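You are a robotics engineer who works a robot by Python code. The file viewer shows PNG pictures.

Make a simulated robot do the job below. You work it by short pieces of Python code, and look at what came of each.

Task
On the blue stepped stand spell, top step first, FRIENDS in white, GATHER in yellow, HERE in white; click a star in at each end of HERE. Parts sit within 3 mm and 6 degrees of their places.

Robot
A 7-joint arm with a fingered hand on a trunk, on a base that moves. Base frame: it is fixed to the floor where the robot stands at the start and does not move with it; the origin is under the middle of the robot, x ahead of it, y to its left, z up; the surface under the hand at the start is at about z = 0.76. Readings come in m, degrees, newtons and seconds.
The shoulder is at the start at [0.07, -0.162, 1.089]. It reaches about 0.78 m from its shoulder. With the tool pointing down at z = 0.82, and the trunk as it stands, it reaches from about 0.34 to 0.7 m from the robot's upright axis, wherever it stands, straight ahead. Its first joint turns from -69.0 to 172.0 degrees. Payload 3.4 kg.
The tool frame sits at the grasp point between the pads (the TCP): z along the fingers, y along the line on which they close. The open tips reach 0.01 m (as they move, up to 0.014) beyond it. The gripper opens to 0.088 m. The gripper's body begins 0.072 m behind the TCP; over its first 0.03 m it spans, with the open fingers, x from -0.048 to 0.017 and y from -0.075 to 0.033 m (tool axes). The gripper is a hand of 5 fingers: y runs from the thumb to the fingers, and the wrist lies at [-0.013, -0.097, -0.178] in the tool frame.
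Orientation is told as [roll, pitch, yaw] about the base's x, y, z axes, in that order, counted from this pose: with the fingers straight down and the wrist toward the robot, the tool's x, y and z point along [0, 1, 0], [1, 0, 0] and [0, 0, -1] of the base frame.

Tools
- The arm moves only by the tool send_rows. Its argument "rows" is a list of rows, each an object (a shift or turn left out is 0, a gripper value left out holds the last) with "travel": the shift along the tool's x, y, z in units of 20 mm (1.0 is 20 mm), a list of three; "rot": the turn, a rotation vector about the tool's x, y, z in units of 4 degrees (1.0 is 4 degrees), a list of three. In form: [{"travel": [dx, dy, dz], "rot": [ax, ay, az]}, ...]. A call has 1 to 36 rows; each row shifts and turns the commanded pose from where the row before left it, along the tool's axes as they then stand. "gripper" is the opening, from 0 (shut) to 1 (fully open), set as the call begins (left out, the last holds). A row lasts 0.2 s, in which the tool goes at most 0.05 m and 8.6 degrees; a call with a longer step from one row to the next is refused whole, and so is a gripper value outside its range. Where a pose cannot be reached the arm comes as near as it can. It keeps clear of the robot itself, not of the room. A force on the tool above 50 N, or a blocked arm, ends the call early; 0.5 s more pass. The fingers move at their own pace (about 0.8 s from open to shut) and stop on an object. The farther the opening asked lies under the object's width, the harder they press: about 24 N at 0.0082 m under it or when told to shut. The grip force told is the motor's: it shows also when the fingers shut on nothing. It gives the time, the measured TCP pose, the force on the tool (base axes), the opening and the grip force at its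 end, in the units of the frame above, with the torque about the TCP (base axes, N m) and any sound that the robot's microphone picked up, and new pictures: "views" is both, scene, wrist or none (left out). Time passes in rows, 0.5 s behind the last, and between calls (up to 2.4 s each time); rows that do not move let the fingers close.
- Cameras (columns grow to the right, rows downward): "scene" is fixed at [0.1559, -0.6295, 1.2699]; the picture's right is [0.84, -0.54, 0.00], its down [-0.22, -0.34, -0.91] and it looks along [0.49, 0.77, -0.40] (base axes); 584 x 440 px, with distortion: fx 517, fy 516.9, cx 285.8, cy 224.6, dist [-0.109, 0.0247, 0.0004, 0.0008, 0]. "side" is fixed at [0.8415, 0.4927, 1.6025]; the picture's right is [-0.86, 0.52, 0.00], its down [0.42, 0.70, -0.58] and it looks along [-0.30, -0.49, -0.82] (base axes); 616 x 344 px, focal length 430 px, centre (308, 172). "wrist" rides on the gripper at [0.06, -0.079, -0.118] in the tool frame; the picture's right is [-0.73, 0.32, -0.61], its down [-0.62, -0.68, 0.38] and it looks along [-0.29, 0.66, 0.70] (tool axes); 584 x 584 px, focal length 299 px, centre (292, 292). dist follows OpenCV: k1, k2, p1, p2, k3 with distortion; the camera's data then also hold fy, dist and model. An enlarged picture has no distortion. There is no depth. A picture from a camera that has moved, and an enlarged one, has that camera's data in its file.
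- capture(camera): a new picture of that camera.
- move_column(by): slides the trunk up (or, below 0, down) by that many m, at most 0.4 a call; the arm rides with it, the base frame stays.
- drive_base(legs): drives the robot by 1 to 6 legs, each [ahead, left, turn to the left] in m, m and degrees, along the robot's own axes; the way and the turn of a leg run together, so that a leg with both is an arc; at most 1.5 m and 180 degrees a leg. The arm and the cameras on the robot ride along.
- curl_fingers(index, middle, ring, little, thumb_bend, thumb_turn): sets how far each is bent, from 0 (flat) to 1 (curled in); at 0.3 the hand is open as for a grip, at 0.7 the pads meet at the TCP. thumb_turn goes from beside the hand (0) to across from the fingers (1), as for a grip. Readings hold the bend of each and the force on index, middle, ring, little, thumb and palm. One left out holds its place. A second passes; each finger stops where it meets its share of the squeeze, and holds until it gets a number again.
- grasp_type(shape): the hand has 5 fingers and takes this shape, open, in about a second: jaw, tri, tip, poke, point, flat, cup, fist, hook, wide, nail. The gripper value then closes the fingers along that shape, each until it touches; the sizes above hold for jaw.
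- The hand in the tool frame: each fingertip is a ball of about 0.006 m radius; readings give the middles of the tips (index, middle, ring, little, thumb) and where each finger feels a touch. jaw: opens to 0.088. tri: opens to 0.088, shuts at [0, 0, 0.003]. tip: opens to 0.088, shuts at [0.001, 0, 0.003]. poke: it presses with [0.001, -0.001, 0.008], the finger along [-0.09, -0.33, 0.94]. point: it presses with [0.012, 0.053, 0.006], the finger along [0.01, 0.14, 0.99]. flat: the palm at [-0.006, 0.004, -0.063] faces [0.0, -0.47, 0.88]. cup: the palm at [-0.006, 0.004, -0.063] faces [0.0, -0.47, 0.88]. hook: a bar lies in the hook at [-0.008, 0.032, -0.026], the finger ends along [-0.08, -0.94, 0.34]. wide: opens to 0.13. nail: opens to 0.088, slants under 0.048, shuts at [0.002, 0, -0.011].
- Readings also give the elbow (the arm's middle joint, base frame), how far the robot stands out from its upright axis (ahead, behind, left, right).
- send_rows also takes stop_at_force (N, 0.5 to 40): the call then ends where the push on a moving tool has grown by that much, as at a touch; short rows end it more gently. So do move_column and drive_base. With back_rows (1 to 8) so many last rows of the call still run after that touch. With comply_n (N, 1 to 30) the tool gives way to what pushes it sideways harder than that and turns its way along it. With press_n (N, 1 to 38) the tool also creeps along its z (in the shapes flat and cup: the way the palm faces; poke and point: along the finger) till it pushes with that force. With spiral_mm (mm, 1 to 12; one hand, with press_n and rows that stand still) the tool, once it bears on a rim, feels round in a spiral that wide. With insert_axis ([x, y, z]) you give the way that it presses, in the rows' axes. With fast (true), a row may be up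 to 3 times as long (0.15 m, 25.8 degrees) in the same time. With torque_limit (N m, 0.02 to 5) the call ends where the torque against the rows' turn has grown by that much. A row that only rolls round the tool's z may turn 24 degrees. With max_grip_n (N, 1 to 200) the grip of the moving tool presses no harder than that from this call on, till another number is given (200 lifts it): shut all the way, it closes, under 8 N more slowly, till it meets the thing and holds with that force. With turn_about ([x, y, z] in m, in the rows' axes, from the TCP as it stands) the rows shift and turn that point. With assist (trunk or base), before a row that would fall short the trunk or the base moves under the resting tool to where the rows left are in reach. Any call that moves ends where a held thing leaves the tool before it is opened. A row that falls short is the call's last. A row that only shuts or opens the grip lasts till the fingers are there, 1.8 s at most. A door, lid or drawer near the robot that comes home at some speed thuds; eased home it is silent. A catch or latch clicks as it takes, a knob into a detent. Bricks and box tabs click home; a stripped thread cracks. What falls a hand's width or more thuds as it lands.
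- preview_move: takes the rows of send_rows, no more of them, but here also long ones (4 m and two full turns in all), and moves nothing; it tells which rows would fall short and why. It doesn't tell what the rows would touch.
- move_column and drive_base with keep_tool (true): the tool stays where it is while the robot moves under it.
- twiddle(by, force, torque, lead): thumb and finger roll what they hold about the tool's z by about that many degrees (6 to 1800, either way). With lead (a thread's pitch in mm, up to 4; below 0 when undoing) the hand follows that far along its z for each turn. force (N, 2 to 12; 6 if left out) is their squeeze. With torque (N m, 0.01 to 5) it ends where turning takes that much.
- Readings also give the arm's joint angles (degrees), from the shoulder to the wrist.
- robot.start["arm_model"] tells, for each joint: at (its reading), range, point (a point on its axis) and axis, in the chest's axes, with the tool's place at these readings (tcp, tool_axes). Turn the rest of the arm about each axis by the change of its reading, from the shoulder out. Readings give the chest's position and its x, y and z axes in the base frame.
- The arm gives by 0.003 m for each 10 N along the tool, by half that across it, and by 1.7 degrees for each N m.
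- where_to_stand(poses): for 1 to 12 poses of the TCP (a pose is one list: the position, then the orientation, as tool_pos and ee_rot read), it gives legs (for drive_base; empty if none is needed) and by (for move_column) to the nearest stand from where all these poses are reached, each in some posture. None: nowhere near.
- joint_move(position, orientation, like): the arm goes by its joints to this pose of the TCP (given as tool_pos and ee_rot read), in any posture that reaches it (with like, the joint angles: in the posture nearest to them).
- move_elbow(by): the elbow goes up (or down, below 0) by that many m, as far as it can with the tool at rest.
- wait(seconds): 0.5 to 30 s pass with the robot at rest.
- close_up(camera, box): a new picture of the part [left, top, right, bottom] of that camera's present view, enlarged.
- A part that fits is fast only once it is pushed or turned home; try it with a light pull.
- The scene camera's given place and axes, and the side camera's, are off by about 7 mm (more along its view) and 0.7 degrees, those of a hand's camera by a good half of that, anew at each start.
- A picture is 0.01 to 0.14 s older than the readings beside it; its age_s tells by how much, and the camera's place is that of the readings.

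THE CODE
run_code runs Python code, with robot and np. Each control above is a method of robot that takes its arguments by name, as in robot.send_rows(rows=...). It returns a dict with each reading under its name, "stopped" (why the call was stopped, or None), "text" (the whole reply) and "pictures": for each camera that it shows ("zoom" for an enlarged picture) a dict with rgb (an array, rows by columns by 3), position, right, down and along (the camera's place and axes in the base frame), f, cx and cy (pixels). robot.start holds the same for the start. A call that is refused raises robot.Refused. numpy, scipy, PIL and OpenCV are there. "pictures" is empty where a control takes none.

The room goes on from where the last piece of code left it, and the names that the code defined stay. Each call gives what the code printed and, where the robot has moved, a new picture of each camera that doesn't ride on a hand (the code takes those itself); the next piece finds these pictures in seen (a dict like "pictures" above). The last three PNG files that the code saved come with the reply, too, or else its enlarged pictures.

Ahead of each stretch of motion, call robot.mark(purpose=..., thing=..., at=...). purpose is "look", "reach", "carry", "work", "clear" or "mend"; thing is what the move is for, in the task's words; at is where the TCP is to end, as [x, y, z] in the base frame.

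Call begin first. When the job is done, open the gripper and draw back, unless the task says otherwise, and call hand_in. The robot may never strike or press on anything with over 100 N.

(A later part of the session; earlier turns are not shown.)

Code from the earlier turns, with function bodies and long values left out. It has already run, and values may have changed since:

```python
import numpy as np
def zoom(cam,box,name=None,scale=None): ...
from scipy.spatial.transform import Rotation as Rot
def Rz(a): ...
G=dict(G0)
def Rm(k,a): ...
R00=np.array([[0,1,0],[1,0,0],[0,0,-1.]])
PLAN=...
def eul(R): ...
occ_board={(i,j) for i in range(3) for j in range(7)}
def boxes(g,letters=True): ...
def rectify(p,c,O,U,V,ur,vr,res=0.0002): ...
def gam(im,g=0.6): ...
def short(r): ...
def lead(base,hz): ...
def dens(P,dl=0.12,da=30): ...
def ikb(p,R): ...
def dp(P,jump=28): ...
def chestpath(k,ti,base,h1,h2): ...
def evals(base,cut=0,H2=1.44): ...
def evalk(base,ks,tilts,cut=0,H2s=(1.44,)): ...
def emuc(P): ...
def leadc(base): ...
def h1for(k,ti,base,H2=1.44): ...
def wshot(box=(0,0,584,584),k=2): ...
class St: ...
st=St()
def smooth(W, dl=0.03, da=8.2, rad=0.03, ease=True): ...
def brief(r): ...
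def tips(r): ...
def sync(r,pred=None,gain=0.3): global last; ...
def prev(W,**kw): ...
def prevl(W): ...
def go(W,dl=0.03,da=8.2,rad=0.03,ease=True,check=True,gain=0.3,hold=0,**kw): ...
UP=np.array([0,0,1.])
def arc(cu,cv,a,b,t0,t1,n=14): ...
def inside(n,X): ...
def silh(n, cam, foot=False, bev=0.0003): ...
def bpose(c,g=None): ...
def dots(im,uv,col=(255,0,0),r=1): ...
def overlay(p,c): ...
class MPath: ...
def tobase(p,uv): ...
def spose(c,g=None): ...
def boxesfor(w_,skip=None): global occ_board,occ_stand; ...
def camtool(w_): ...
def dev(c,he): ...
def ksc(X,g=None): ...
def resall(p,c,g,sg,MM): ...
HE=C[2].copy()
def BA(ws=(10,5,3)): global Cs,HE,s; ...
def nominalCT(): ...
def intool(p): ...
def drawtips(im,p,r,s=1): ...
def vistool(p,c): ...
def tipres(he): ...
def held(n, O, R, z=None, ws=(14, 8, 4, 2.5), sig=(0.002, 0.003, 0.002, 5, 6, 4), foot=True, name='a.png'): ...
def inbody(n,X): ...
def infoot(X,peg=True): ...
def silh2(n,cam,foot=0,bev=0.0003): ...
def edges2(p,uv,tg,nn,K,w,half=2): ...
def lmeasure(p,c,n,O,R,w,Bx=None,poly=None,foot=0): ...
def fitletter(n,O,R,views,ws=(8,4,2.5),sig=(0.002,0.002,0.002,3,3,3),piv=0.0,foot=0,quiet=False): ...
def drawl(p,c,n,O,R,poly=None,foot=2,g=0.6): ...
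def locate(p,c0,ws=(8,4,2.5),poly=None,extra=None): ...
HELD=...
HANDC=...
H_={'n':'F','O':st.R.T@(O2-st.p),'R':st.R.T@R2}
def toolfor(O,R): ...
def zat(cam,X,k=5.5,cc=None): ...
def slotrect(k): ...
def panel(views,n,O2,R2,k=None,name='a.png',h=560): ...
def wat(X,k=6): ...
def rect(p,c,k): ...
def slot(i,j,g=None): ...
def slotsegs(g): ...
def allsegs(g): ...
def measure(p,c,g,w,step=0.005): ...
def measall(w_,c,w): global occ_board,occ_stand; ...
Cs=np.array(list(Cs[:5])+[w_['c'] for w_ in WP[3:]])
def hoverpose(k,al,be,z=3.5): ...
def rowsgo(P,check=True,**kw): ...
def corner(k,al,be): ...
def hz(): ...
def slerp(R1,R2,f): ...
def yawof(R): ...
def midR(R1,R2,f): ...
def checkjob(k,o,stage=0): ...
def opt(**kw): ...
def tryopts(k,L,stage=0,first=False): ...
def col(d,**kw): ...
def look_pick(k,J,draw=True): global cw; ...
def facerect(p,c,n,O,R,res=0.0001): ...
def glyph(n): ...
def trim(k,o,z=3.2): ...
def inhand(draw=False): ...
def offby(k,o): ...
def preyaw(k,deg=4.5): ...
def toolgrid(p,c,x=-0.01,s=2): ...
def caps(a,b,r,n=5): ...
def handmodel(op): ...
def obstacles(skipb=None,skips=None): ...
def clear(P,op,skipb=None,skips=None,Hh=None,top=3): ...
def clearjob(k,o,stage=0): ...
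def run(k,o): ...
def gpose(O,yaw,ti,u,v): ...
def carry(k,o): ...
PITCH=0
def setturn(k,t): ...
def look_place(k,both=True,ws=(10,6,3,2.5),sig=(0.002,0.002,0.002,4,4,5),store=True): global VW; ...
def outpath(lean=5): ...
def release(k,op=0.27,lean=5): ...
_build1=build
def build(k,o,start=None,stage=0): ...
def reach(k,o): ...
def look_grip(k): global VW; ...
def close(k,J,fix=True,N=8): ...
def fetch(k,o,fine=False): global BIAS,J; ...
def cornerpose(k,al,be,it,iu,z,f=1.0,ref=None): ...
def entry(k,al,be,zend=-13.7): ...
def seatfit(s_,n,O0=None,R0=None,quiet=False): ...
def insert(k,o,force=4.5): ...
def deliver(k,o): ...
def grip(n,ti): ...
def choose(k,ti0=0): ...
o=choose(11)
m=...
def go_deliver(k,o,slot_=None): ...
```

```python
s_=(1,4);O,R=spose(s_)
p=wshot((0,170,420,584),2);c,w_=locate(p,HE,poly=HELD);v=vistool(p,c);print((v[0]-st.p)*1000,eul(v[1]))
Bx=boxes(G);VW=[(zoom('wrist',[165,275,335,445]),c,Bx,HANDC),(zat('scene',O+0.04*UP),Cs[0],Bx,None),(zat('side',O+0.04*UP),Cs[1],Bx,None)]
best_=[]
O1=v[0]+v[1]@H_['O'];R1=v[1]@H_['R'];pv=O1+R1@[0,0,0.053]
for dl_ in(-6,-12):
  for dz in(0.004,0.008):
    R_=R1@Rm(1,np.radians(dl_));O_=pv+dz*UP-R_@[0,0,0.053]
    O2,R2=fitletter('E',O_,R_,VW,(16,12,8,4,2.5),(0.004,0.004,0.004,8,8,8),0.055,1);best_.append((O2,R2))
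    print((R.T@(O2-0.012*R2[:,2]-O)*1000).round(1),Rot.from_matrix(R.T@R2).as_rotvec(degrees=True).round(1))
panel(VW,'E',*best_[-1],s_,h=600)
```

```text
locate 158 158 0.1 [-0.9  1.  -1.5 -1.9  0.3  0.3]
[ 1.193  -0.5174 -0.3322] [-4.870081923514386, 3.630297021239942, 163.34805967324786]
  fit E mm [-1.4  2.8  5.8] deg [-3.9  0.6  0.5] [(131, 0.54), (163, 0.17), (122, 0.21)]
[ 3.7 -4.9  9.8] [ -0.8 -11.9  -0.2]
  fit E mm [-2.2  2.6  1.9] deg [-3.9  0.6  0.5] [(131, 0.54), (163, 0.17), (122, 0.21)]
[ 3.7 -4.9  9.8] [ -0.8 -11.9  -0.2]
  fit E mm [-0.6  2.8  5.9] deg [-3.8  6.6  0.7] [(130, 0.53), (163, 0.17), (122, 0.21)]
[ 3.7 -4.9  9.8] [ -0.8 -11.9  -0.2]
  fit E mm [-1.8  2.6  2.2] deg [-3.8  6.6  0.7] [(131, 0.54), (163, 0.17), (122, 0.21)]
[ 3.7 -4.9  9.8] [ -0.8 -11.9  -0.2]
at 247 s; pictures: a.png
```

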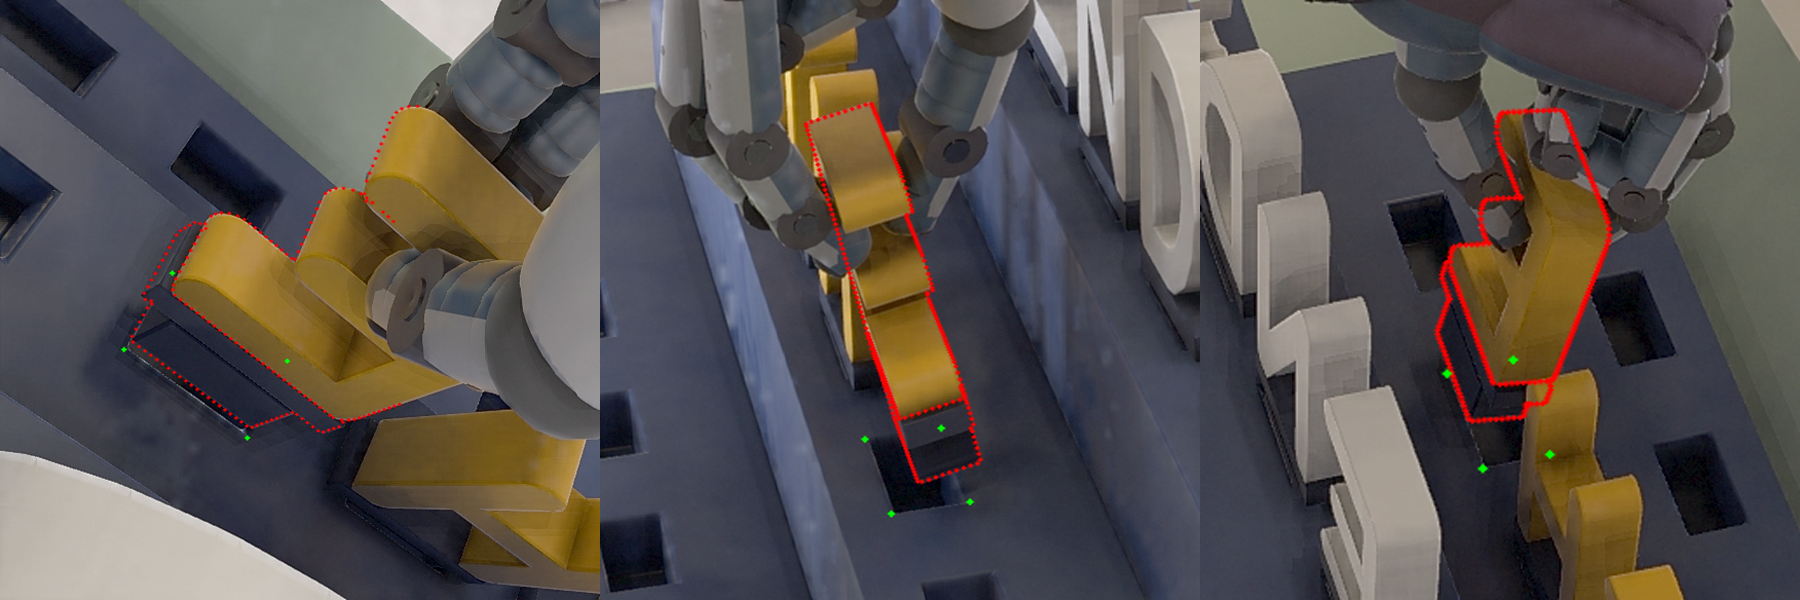

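```python
st.p,st.R=v;O2,R2=best_[-1];H_.update(O=st.R.T@(O2-st.p),R=st.R.T@R2)
robot.mark(purpose='mend',thing='yellow E',at=toolfor(*spose((1,4)))[0].tolist())
print(clear(entry((1,4),5,-8),0))
r=go([hoverpose((1,4),5,-8,4.0)],dl=0.003,da=2.5,ease=False,gain=0,hold=2);tips(r)
look_place((1,4),ws=(14,8,4,2.5));corner((1,4),5,-8);print(offby(11,o))
```

```text
[(np.float64(0.9), 'thumb', 's(0, 5)', '11/12'), (np.float64(6.5), 'thumb', 'top step', '11/12'), (np.float64(7.9), 'thumb', 's(0, 4)', '11/12')]
t 248.0 p [0.4619, -0.0121, 0.8948] [-10.1, -0.6, 163.5] F [0.2, 0.7, -0.2] w 0.0085 gf 8.1 q [2, 50, -53, 97, 80, -58, -116] hz 1.4382   ['mean force: [0.01, -0.29, 0.11]', 'touch: [[0.0067, 0.0092, -0.0053], [-0.0057, 0.0083, 0.0067], -, -, [-0.0007, -0.0044, -0.0007]]', "joints allow a turn about the tool's z of: [130.0, -130.0]"]
  err mm [-2.6 -0.5 -0.6] deg [-0.41  0.44 -0.11]
  tips [[6.5, 8.7, 1.4], [-6.5, 8.7, 2.7], [-1.3, -5.5, 1.2]] [3.1, 4.6, 0.1, 0.0, 11.8, 0.1]
  locate 116 116 0.12 [-0.5  1.1 -1.5 -1.1 -0.3 -0.1]
  vis-cmd mm [-0.5 -1.5 -0.8] [-0.38  0.51 -0.11]
  fit E mm [0.  0.1 0.2] deg [-0.5  0.2 -0.5] [(87, 0.39), (154, 0.26), (117, 0.16)]
  vs slot: peg mm [ 0.3 -1.7  5.4] deg [ 4.  -7.4 -0.9]
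  corner inset t,u,z [ 0.6 -1.1  3.5]
(np.float64(2.7995508408743808), np.float64(0.185374075400202), np.float64(1.321567603490737))
at 248 s; pictures: scene, side, a.png
```

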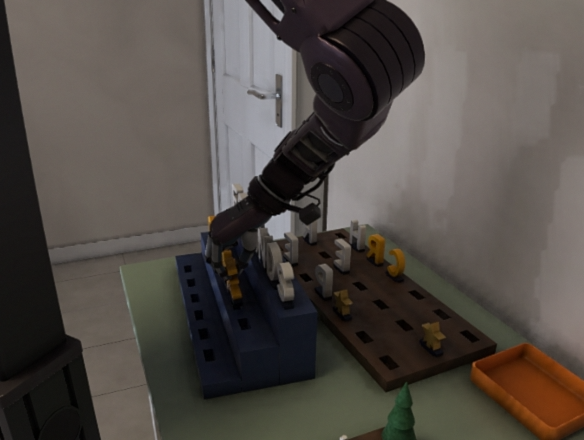

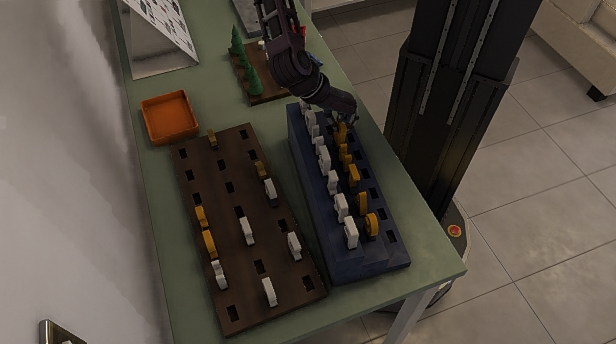

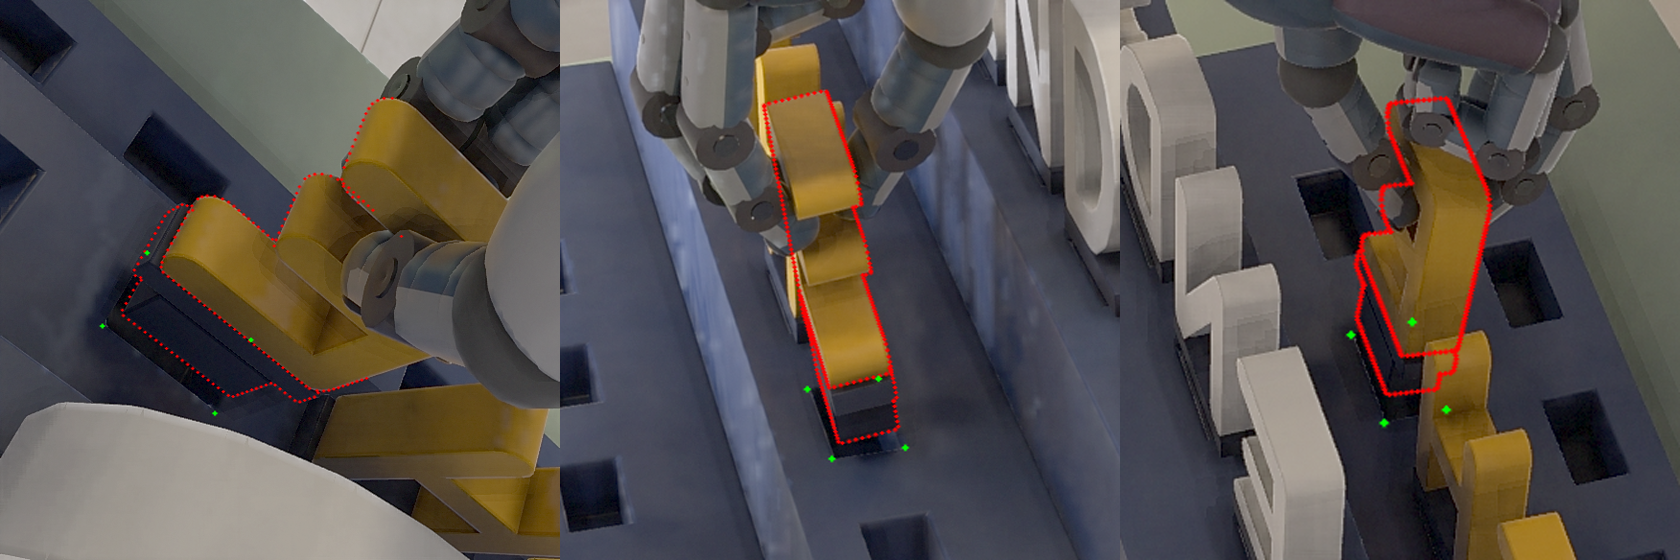

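```python
IT,IU=2.2,3.0
def hoverpose(k,al,be,z=3.5): return toolfor(*cornerpose(k,al,be,IT,IU,z))
def entry(k,al,be,zend=-13.2):
    W=[(IT,IU,2.2,1),(IT,IU,1.0,1),(IT,IU,-0.6,1),(IT-0.1,IU-0.1,-1.2,1),(0.6,0.9,-1.3,1),(-0.9,-1.1,-1.4,1),(-1.0,-1.3,-1.8,1),(-0.9,-1.1,-2.9,0.85),(-0.5,-0.6,-4.4,0.55),(0.1,0.0,-6.2,0.25),(0.5,0.3,-8.5,0),(0.6,0.4,-11.2,0),(0.7,0.4,zend,0)]
    return [toolfor(*cornerpose(k,al,be,*w)) for w in W]
def offby(k,o):
    s_=PLAN[k][2];O2=st.p+st.R@H_['O'];R2=st.R@H_['R'];Ot,Rt=cornerpose(s_,o['al'],o['be'],IT,IU,3)
    pe=lambda O,R:O-0.012*R[:,2]
    d=(pe(O2,R2)-pe(Ot,Rt))*1000;return np.linalg.norm(d[:2]),d[2],np.degrees(Rot.from_matrix(Rt.T@R2).magnitude())
LEND=4
trim(11,o,3.2);print(offby(11,o),clear(entry((1,4),5,-8,-12.5),0))
```

```text
t 248.4 p [0.4632, -0.0088, 0.8933] [-11.1, -0.6, 164.5] F [-0.5, 0.9, -0.5] w 0.0085 gf 8.3 q [2, 49, -53, 96, 80, -58, -117] hz 1.4382   ['touch: [[0.0072, 0.0095, -0.0054], [-0.0063, 0.0076, 0.0073], -, -, [-0.0007, -0.0049, 0.0014]]', "joints allow a turn about the tool's z of: [130.0, -130.0]"]
  err mm [-2.5  1.7 -1.1] deg [0.17 0.52 0.36]
  locate 133 133 0.24 [-0.4  1.7 -1.8 -0.8 -0.1  1. ]
  vis-cmd mm [-0.6  0.3 -1.1] [0.05 0.46 0.47]
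  fit E mm [ 0.1 -0.1  0. ] deg [-0.1  0.  -0. ] [(84, 0.65), (142, 0.25), (117, 0.15)]
  vs slot: peg mm [0.6 2.3 4.3] deg [ 4.8 -7.5  0.1]
  corner inset t,u,z [1.1 2.7 2.2]
(np.float64(1.1574392057747867), np.float64(-0.9358682151711095), np.float64(0.6546310563593408)) [(np.float64(3.0), 'thumb', 's(0, 5)', '12/13'), (np.float64(8.4), 'thumb', 'top step', '12/13'), (np.float64(9.2), 'thumb', 's(0, 4)', '12/13')]
at 248 s; pictures: scene, side, a.png
```

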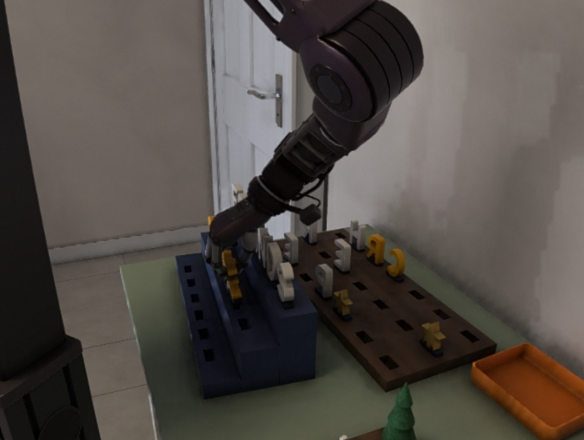

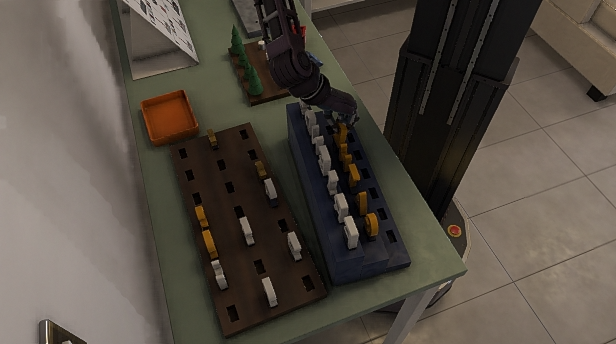

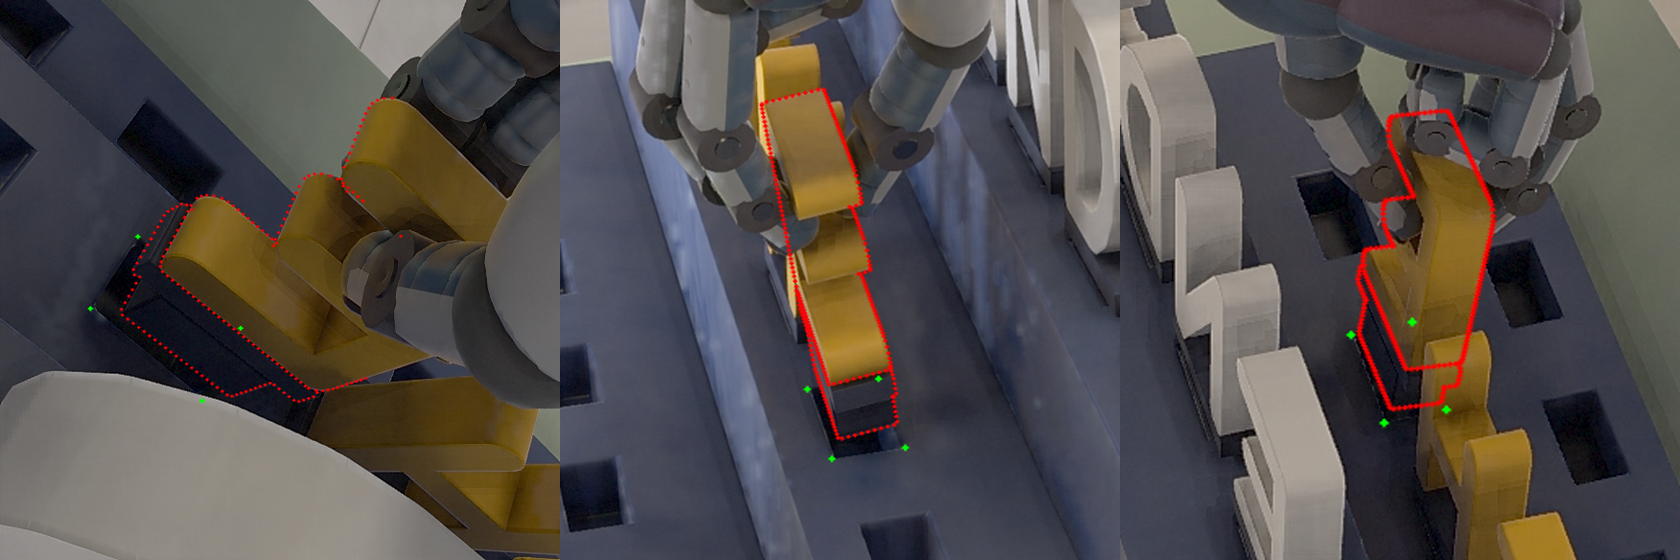

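```python
ok=insert(11,o,3.5)
```

```text
t 252.1 p [0.4681, -0.0072, 0.8772] [-6.2, -3.8, 164.1] F [-2.0, -0.3, 0.4] w 0.0059 gf 8.0 q [6, 45, -54, 88, 83, -64, -119] hz 1.4382   ['touch: [[0.0073, 0.0077, 0.0009], [-0.0049, 0.0081, 0.0074], -, -, [-0.0007, -0.0055, -0.0006]]', "joints allow a turn about the tool's z of: [130.0, -140.0]"]
  err mm [-0.9  1.4  0.3] deg [-0.12 -0.27 -0.09]
  tips [[5.9, 9.4, 3.1], [-6.5, 8.7, 2.7], [-1.8, -5.8, 1.1]] [3.6, 5.2, 0.0, 0.1, 11.8, 0.0]
  fit E mm [0.4 0.2 0.6] deg [ 0.2  0.5 -0.1] [(166, 0.17), (87, 0.27)]
  seat E (1, 4) mm [-0.2  0.2 -0.1] deg [ 0.2 -3.5 -0. ]
  seated
at 252 s; pictures: scene, side, a.png
```

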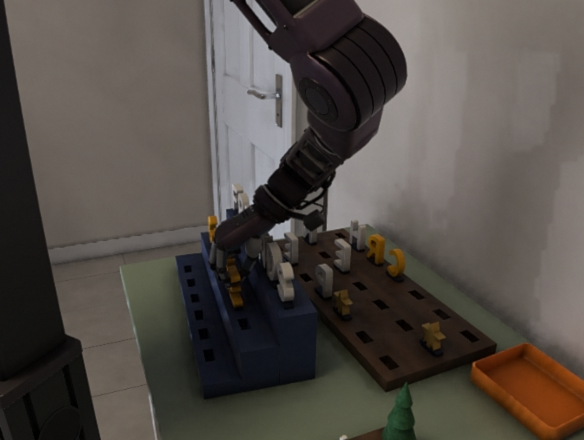

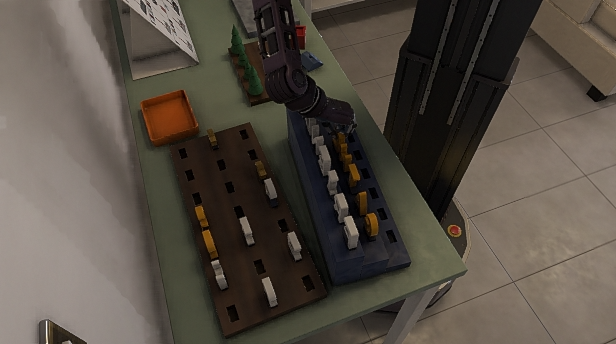

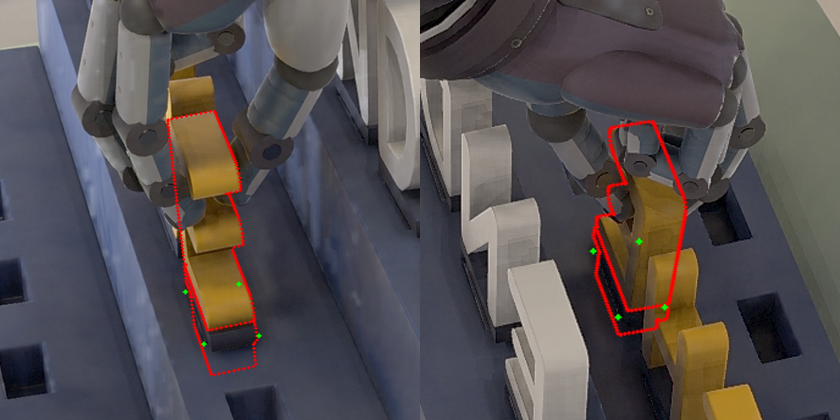

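```python
def gpose(O,yaw,ti,u,v):
    R=Rz(yaw)@Rm(1,np.radians(PITCH))@R00@Rm(1,np.radians(ti));return O+Rz(yaw)@np.array([0,-u,v])/1000-R@np.array([0,-0.002,0.003]),R
_grip4=grip
def grip(n,ti):
    u,v=_grip4(n,ti);return (u,v+1.0) if n in 'ER' else (u,v)
LEND=3
release(11,0.27)
V,O2,R2,d,a=seatfit((1,4),'E',quiet=True)
o=choose(12)
if o and d[2]<0.3: m=clearjob(12,o);fetch(12,o)
```

```text
t 254.7 p [0.4681, -0.0076, 0.9584] [-6.3, 1.4, 164.2] F [0.2, 1.2, 0.3] w 0.0238 gf 0.1 q [6, 55, -52, 112, 76, -65, -100] hz 1.4382   ["joints allow a turn about the tool's z of: [130.0, -120.0]"]
  err mm [-0.9  1.   0.4] deg [-0.03 -0.5   0.01]
  seat E (1, 4) mm [-0.1  0.3 -0.5] deg [ 0.   0.  -0.1]
{'ti': 0, 'd1': 0, 'd2': 0, 'z1': 0.9, 'f1': 0.3} row 5 (row 5: the arm is stretched; short by 0.007 m and 0.0 degrees; another posture of t
{'ti': 0, 'd1': 0, 'd2': 0, 'z1': 0.9, 'f1': 0.5, 's1': array([0.  , 0.04, 0.  ])} row 5 (row 5: the arm is stretched; short by 0.007 m and 0.0 degrees; another posture of t
{'ti': 0, 'd1': 0, 'd2': 0, 'z1': 0.9, 'f1': 0.15, 'sh': array([0.03, 0.03, 0.  ])} row 5 (row 5: the arm is stretched; short by 0.007 m and 0.0 degrees; another posture of t
{'ti': 10, 'd1': 0, 'd2': 0, 'z1': 0.9, 'f1': 0.3} OK
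   reach 20.6:ring-b(2, 3)@81/82 24.3:tip-s(0, 4)@0/82 28.0:tip-s(0, 5)@0/82
   carry 15.0:letter-s(1, 4)@94/95 18.3:letter-board@0/95 18.6:letter-mid step@94/95
   entry 14.1:thumb-s(0, 5)@12/13 16.7:ring-s(1, 4)@12/13 18.7:tip-s(1, 4)@12/13 | open 5.6:thumb-s(0, 5)@0/10 11.5:tip-top step@0/10
   clearance [(20.6, 'ring', 'b(2, 3)', '90/91'), (22.8, 'tip', 's(0, 4)', '6/91')]
t 260.9 p [0.8164, 0.0518, 0.8378] [10.3, 0.0, -8.8] F [0.3, 0.4, 0.4] w 0.0327 gf 0.1 q [35, 10, -2, 11, -25, -13, 64] hz 1.4381   ["joints allow a turn about the tool's z of: [0.0, 0.0]"]
  err mm [-1.8 -0.2  0.2] deg [ 0.3  -0.04 -0.37]
  locate 26 180 0.27 [ 0.7 -1.6 -0.8  0.6  1.9  0.5]
  vis-cmd mm [-1.7  0.7  1.9] [ 0.18 -0.23 -0.16]
  off grasp (t,left,up) mm [-1.5 -0.1  2. ]
t 261.9 p [0.816, 0.0522, 0.8378] [10.2, 0.0, -8.1] F [0.8, -0.5, 0.3] w 0.0065 gf 2.8 q [36, 10, -2, 9, -26, -11, 65] hz 1.4379   ['touch: [[0.0083, 0.006, 0.0038], [-0.0067, 0.006, 0.0034], -, -, [0.0002, -0.0079, 0.0031]]', 'out of reach, approached as far as the arm can: row 1 (row 1: the arm is stretched; short by 0.003 m and 0.0 degrees)', "joints allow a turn about the tool's z of: [0.0, 0.0]"]
  err mm [-1.2 -0.3  0.2] deg [ 0.2  -0.03  0.33]
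  tips [[8.0, 11.1, 3.9], [-8.0, 10.4, 4.7], [0.3, -12.5, 3.7]] [1.1, 1.2, 0.0, 0.0, 2.3, 0.1]
  locate 19 175 0.27 [ 0.7 -0.  -1.9  0.5  1.1  0.4]
  vis-cmd mm [-1.8  0.5  1.9]
  fit R mm [-0.6 -0.1 -0. ] deg [ 0.  -0.5 -0.9] [(114, 0.51), (134, 0.49), (123, 0.25)]
  tips on letter (u,v) [[4.3, 57.8], [-11.3, 54.1], [-3.8, 56.5]]
at 262 s; pictures: scene, side, a.png
```

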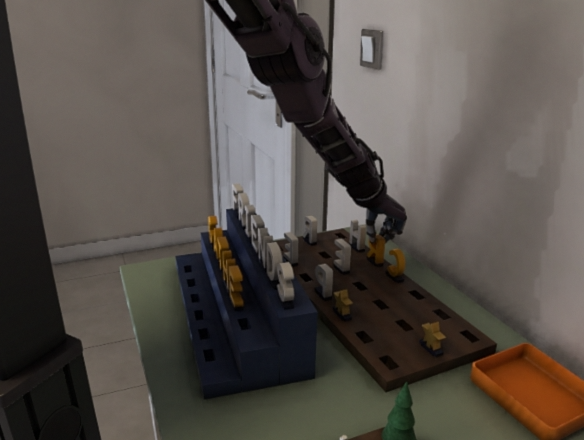

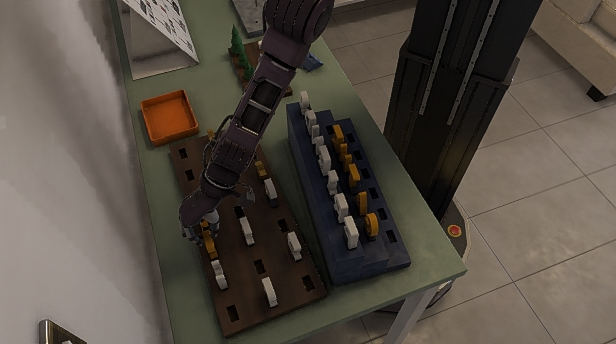

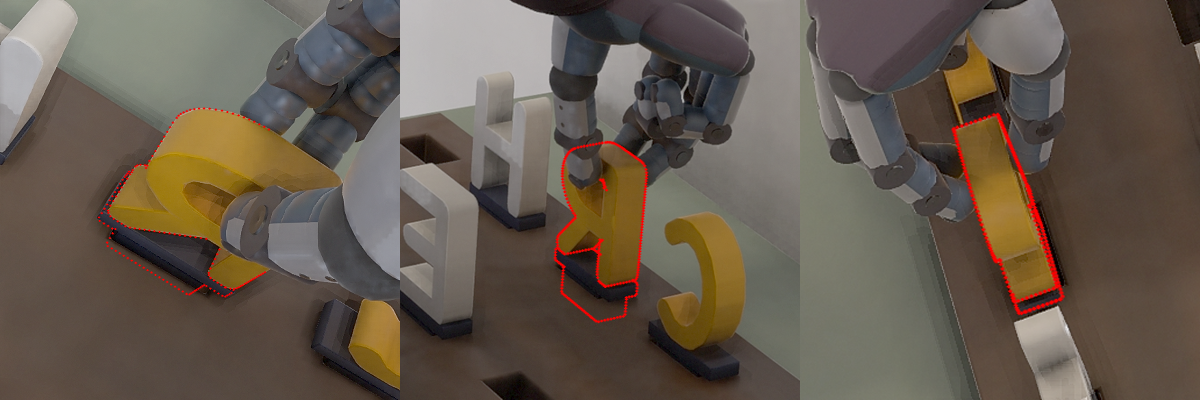

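```python
r=robot.wait(seconds=0.6);last=r;brief(r);tips(r);look_grip(12)
print(checkjob(12,o,1))
```

```text
t 262.5 p [0.816, 0.0521, 0.8376] [10.2, 0.0, -8.1] F [0.3, 0.6, -0.2] w 0.0094 gf 8.0 q [36, 10, -2, 9, -26, -11, 65] hz 1.4379   ['mean force: [0.0, 0.21, -0.21]', 'touch: [[0.0082, 0.0073, 0.003], [-0.0071, 0.0062, 0.0026], -, -, [-0.0001, -0.0072, 0.0034]]']
  tips [[7.6, 11.5, 2.7], [-7.1, 11.3, 2.8], [0.1, -11.1, 1.9]] [3.8, 4.0, 0.1, 0.1, 8.0, 0.1]
  locate 20 175 0.27 [ 0.8 -0.1 -2.   1.   1.2  0.3]
  vis-cmd mm [ 0.1 -0.1 -0.1]
  fit R mm [0.2 0.6 0.4] deg [ 0.9 -1.6 -0.3] [(116, 0.69), (132, 0.46), (132, 0.22)]
  tips on letter (u,v) [[3.4, 58.8], [-11.0, 55.8], [-4.3, 57.3]]
every row is in reach
at 262 s; pictures: scene, side, a.png
```

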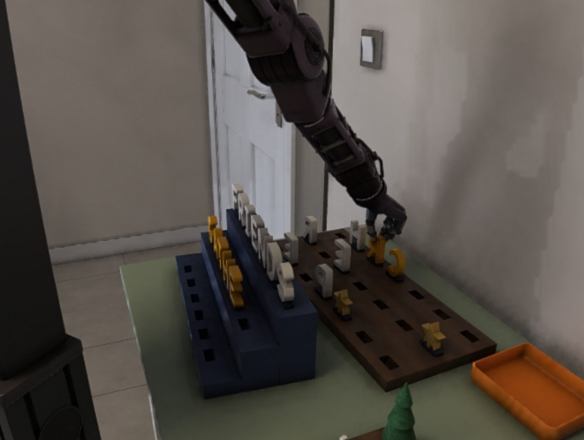

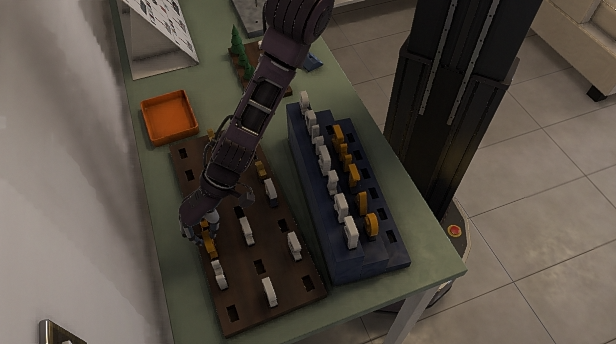

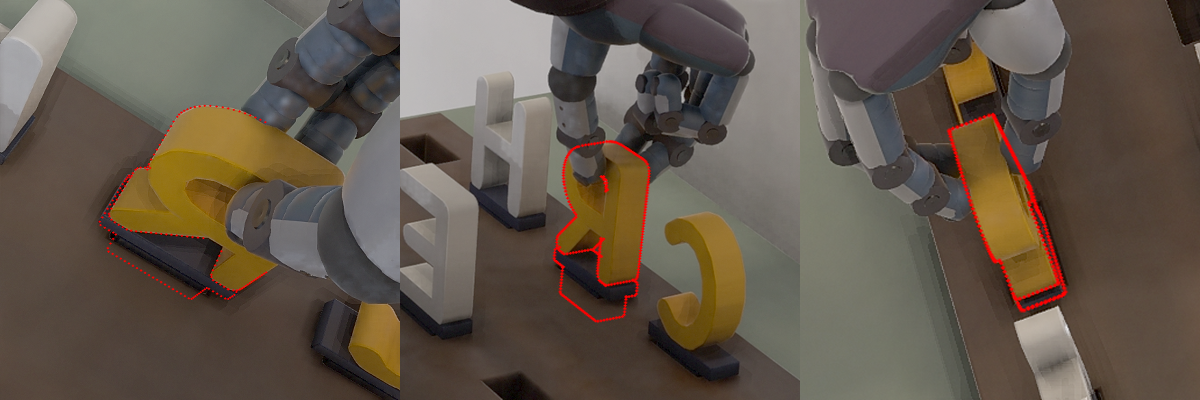

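```python
import inspect
print(o)
ok=go_deliver(12,o)
print(ok)
```

```text
{'ti': 10, 'd1': 0, 'd2': 0, 'al': 5, 'be': -8, 'fr': 0.5, 'fc': 0.5, 'sh': array([0., 0., 0.]), 'z1': 0.9, 'f1': 0.3}
   carry 15.3:letter-s(1, 4)@94/95 16.3:letter-board@0/95 16.9:letter-s(0, 5)@71/95
   entry 9.3:thumb-s(0, 5)@12/13 15.9:ring-s(1, 4)@12/13 17.0:thumb-s(0, 6)@12/13 | open 0.8:thumb-s(0, 5)@0/10 8.3:tip-s(0, 5)@0/10
rows 31
t 270.0 p [0.4455, -0.0553, 0.9131] [6.3, 5.7, 163.3] F [0.0, -0.5, -0.7] w 0.0094 gf 8.0 q [14, 56, -72, 106, 70, -60, -89] hz 1.4387   ['touch: [[0.0084, 0.0065, 0.0025], [-0.0084, 0.0066, 0.0029], -, -, [0.0007, -0.007, 0.003]]', "joints allow a turn about the tool's z of: [140.0, -110.0]"]
  err mm [-0.1  2.7  2.3] deg [-0.01  0.21 -0.36]
  tips [[8.2, 9.7, 2.7], [-8.2, 9.7, 3.1], [-0.1, -11.2, 2.9]] [3.7, 3.9, 0.0, 0.0, 7.6, 0.1]
  locate 143 143 0.09 [-0.2  2.4 -1.2 -2.9  1.5  1. ]
  vis-cmd mm [1.8 1.5 2.5] [ 0.02  0.27 -0.39]
  fit R mm [0.4 0.5 0.3] deg [-2.4  2.1  0.4] [(117, 0.59), (120, 0.23), (109, 0.34)]
  vs slot: peg mm [-1.6  0.4 11.7] deg [ 2.4 -5.6 -0.5]
  corner inset t,u,z [-1.3  0.8 10.4]
  off 4.0 6.5 3.5
  entry clearance (np.float64(11.3), 'thumb', 's(0, 5)', '12/13')
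t 273.4 p [0.4501, -0.053, 0.8878] [9.0, 3.1, 164.1] F [0.9, -0.2, 2.6] w 0.0088 gf 8.0 q [16, 51, -73, 96, 76, -62, -95] hz 1.4388   ['touch: [[0.0082, 0.0056, 0.0025], [-0.0076, 0.0054, 0.0033], -, -, [0.0, -0.0068, 0.0025]]', "joints allow a turn about the tool's z of: [140.0, -120.0]"]
  err mm [-3.   2.4 -1.2] deg [-0.26 -0.03  0.24]
  tips [[8.2, 9.7, 2.7], [-8.2, 9.7, 3.1], [-0.1, -11.2, 2.9]] [3.4, 4.2, 0.0, 0.1, 7.9, 0.1]
  fit R mm [ 3.2 -1.3  1. ] deg [-2.5 -4.1  2.8] [(57, 0.83), (61, 0.43)]
  seat R (1, 5) mm [-0.6 -0.  -0.9] deg [-2.8 -7.2  3. ]
  seated
True
at 273 s; pictures: scene, side, b.png, a.png
```

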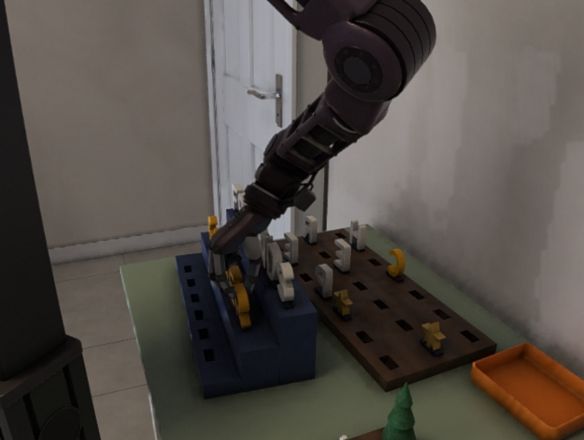

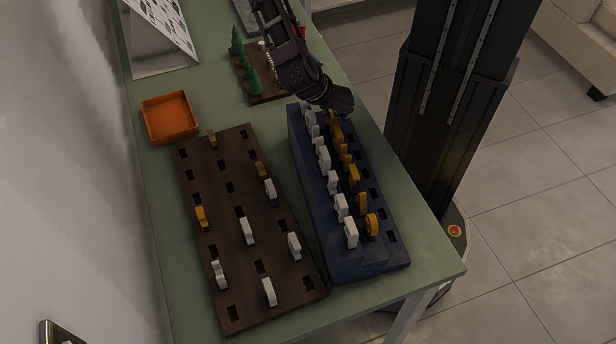

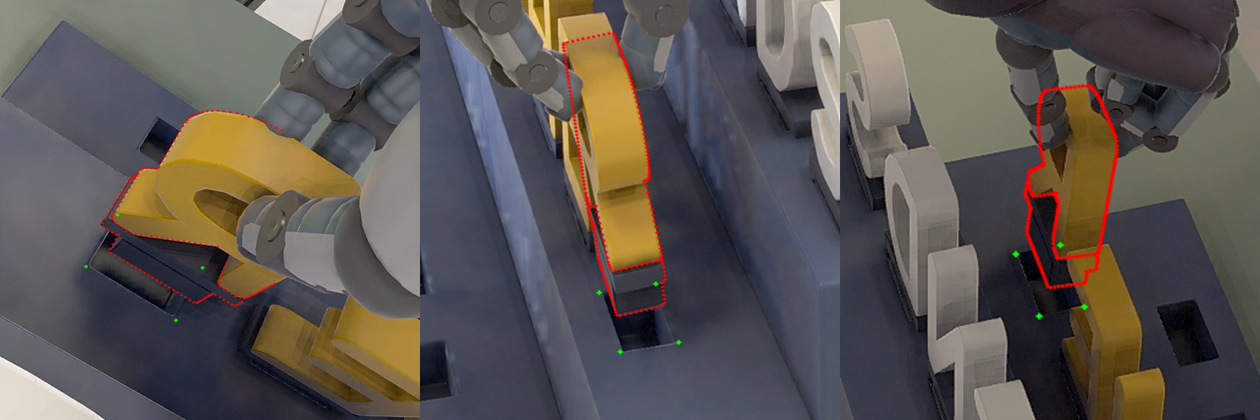

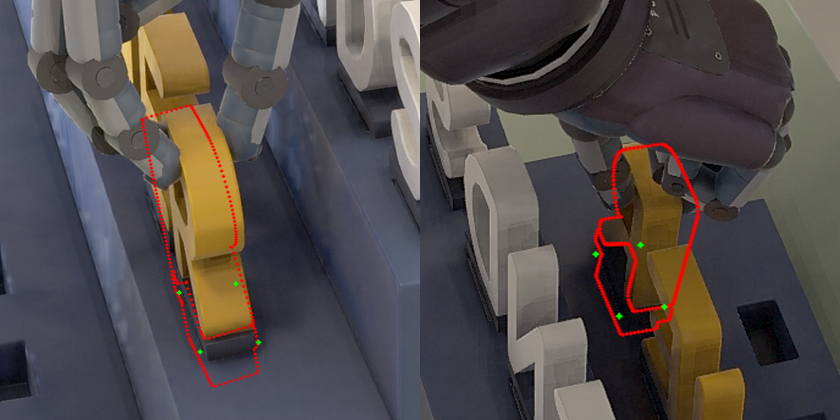

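```python
V,O2,R2,d,a=seatfit((1,5),'R');panel(V,'R',O2,R2,(1,5),h=520)
```

```text
  fit R mm [-1.5 -0.3 -0.3] deg [-1.   2.1  1. ] [(77, 1.21), (74, 0.5)]
  seat R (1, 5) mm [-1.5 -0.3 -0.3] deg [-1.   2.1  1. ]
at 273 s; pictures: a.png
```

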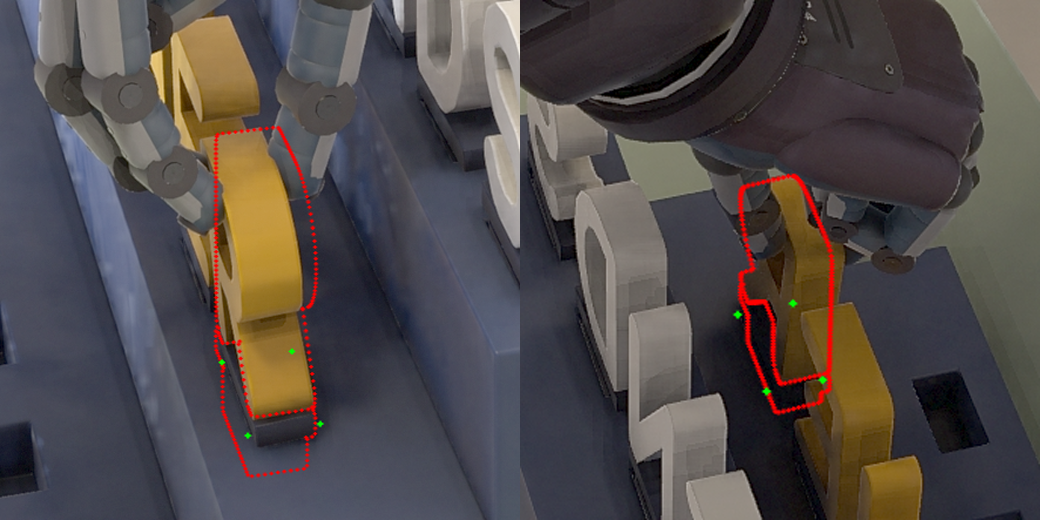

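```python
release(12,op=0.25)
V,O2,R2,d,a=seatfit((1,5),'R');panel(V,'R',O2,R2,(1,5),h=420)
print(PLAN[13:],occ_board)
setturn(13,1)
o=choose(13,-8);print(o)
if o: clearjob(13,o)
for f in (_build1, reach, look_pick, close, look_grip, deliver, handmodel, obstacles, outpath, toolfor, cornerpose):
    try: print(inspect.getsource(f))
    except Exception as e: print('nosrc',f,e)
```

```text
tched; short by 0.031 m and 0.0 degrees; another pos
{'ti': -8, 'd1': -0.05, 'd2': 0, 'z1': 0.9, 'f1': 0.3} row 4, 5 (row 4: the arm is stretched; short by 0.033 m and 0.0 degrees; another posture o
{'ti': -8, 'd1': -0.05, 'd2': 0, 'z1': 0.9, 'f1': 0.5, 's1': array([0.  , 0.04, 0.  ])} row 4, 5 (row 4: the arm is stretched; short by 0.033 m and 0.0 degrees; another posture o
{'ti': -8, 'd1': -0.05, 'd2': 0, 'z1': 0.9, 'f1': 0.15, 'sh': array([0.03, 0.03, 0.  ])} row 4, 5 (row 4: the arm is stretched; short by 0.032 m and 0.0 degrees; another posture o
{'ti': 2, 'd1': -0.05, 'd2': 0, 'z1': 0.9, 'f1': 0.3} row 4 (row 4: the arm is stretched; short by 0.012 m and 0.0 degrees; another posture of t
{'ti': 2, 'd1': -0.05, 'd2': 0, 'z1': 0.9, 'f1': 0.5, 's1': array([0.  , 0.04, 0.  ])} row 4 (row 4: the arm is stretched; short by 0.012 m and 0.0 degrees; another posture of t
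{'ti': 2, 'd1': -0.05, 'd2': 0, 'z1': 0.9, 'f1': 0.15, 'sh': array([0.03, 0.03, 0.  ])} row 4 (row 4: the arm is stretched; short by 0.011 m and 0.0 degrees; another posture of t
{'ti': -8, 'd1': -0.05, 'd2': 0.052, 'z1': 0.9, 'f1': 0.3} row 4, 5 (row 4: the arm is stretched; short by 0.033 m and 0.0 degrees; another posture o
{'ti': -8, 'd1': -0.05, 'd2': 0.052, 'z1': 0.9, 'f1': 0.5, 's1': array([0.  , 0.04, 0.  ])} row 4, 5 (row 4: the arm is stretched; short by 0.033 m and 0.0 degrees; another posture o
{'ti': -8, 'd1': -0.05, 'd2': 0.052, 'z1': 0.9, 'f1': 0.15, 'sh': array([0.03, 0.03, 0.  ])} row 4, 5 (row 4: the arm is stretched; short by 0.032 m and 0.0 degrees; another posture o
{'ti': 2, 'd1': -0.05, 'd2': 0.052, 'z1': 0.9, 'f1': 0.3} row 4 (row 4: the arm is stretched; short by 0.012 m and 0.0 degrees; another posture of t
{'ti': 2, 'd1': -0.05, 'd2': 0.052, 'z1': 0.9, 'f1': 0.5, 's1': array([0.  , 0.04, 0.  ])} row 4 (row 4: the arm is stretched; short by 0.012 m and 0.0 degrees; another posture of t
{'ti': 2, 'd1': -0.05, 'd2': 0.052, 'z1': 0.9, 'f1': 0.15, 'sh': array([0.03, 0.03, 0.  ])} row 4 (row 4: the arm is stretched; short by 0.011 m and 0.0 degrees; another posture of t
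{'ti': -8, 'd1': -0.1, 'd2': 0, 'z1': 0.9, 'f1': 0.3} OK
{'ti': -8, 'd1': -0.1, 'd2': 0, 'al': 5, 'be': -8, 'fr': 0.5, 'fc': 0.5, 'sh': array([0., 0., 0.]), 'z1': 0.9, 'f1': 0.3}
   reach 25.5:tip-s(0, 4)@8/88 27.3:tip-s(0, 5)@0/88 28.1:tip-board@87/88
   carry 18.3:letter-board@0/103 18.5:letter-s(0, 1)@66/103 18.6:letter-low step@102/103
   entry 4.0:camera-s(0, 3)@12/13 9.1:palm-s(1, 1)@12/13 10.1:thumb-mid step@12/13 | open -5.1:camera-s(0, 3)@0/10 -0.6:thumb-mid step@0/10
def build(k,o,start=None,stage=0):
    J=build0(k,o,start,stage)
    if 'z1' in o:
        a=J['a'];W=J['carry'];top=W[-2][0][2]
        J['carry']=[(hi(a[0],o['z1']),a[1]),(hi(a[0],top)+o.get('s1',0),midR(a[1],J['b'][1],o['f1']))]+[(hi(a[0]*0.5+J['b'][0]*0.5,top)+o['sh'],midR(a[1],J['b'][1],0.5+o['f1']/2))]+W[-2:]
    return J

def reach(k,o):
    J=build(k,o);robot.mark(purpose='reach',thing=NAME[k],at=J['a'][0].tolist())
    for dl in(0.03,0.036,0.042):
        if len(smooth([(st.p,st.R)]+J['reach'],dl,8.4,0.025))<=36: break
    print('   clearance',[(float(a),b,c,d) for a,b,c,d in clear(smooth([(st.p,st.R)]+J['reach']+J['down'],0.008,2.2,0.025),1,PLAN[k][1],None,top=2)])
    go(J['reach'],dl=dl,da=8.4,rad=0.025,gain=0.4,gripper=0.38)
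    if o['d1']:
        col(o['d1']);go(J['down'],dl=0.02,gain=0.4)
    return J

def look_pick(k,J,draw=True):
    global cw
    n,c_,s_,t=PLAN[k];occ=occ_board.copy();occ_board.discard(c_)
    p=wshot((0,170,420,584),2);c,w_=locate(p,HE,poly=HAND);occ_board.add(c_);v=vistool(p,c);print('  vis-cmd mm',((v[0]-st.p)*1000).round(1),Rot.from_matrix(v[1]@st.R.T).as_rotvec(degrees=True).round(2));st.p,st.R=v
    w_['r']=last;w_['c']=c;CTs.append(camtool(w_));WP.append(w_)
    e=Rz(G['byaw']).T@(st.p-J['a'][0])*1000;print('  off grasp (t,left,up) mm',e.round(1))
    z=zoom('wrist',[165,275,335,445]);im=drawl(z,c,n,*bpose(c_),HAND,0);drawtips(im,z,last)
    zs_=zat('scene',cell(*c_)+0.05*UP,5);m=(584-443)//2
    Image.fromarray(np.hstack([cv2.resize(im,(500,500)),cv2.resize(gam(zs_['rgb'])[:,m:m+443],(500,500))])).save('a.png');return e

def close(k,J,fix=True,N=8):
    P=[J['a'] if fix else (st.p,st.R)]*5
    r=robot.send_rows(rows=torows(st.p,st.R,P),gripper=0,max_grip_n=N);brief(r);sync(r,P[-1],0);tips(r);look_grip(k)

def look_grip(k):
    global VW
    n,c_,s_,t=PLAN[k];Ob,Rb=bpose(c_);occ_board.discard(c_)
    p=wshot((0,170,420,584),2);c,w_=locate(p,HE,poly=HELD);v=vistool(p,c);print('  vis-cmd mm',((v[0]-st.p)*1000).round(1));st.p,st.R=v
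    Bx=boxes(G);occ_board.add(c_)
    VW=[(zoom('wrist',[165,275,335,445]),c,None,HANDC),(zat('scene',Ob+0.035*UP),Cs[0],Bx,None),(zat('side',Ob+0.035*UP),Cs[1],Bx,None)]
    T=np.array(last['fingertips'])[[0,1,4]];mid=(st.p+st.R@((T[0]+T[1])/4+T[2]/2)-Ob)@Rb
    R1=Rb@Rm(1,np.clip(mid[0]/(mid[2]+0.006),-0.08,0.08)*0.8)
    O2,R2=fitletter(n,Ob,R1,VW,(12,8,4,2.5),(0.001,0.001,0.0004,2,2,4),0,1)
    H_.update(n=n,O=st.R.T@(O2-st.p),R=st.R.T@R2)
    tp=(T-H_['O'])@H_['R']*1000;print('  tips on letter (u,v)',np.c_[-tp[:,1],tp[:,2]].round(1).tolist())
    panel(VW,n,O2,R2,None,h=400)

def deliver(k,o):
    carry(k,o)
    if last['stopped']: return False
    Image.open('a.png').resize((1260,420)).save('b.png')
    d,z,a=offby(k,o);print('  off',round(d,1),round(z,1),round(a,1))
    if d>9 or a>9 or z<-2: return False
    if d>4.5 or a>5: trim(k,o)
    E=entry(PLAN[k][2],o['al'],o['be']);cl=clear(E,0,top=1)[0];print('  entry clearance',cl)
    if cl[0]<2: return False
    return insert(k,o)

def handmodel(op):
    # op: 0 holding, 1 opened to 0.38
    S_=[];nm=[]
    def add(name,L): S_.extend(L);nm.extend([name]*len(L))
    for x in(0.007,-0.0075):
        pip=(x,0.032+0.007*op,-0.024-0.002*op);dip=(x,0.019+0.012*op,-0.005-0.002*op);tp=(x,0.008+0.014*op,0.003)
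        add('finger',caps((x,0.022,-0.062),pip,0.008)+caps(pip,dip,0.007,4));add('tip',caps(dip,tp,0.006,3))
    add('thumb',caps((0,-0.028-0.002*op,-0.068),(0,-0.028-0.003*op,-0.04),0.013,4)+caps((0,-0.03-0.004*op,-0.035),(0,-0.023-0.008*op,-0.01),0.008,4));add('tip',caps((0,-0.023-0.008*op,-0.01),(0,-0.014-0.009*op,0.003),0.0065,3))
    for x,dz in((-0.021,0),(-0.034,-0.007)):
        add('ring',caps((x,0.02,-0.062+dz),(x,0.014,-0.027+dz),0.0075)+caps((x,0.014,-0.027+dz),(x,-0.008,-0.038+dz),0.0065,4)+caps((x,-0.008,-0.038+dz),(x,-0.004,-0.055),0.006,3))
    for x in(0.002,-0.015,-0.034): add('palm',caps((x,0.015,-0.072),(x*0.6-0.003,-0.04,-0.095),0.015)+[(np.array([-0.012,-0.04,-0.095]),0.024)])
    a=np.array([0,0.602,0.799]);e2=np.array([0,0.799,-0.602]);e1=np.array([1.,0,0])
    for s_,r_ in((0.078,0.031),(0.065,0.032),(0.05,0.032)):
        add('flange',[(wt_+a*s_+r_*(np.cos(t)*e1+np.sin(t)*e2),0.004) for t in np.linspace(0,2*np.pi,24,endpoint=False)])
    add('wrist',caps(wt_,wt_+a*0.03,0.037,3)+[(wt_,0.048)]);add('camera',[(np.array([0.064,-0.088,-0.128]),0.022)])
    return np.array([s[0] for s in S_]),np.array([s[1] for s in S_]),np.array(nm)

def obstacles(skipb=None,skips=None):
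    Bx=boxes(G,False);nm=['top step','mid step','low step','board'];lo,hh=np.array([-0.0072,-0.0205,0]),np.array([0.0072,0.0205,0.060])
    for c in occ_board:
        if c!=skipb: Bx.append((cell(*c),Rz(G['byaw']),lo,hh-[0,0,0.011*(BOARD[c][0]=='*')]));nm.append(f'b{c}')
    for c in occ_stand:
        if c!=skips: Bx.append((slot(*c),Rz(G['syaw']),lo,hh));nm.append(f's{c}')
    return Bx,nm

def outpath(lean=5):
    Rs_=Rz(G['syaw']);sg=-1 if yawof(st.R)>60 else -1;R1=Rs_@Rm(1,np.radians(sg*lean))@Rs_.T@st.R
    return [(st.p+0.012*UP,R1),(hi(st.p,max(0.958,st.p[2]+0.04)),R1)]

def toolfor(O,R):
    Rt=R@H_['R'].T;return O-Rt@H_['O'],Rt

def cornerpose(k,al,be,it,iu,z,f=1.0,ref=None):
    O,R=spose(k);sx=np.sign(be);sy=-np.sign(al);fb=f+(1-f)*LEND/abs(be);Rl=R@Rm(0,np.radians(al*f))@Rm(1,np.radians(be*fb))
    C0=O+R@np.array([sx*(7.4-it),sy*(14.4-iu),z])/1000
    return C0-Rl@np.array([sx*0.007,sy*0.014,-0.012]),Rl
at 276 s; pictures: scene, side, a.png
```

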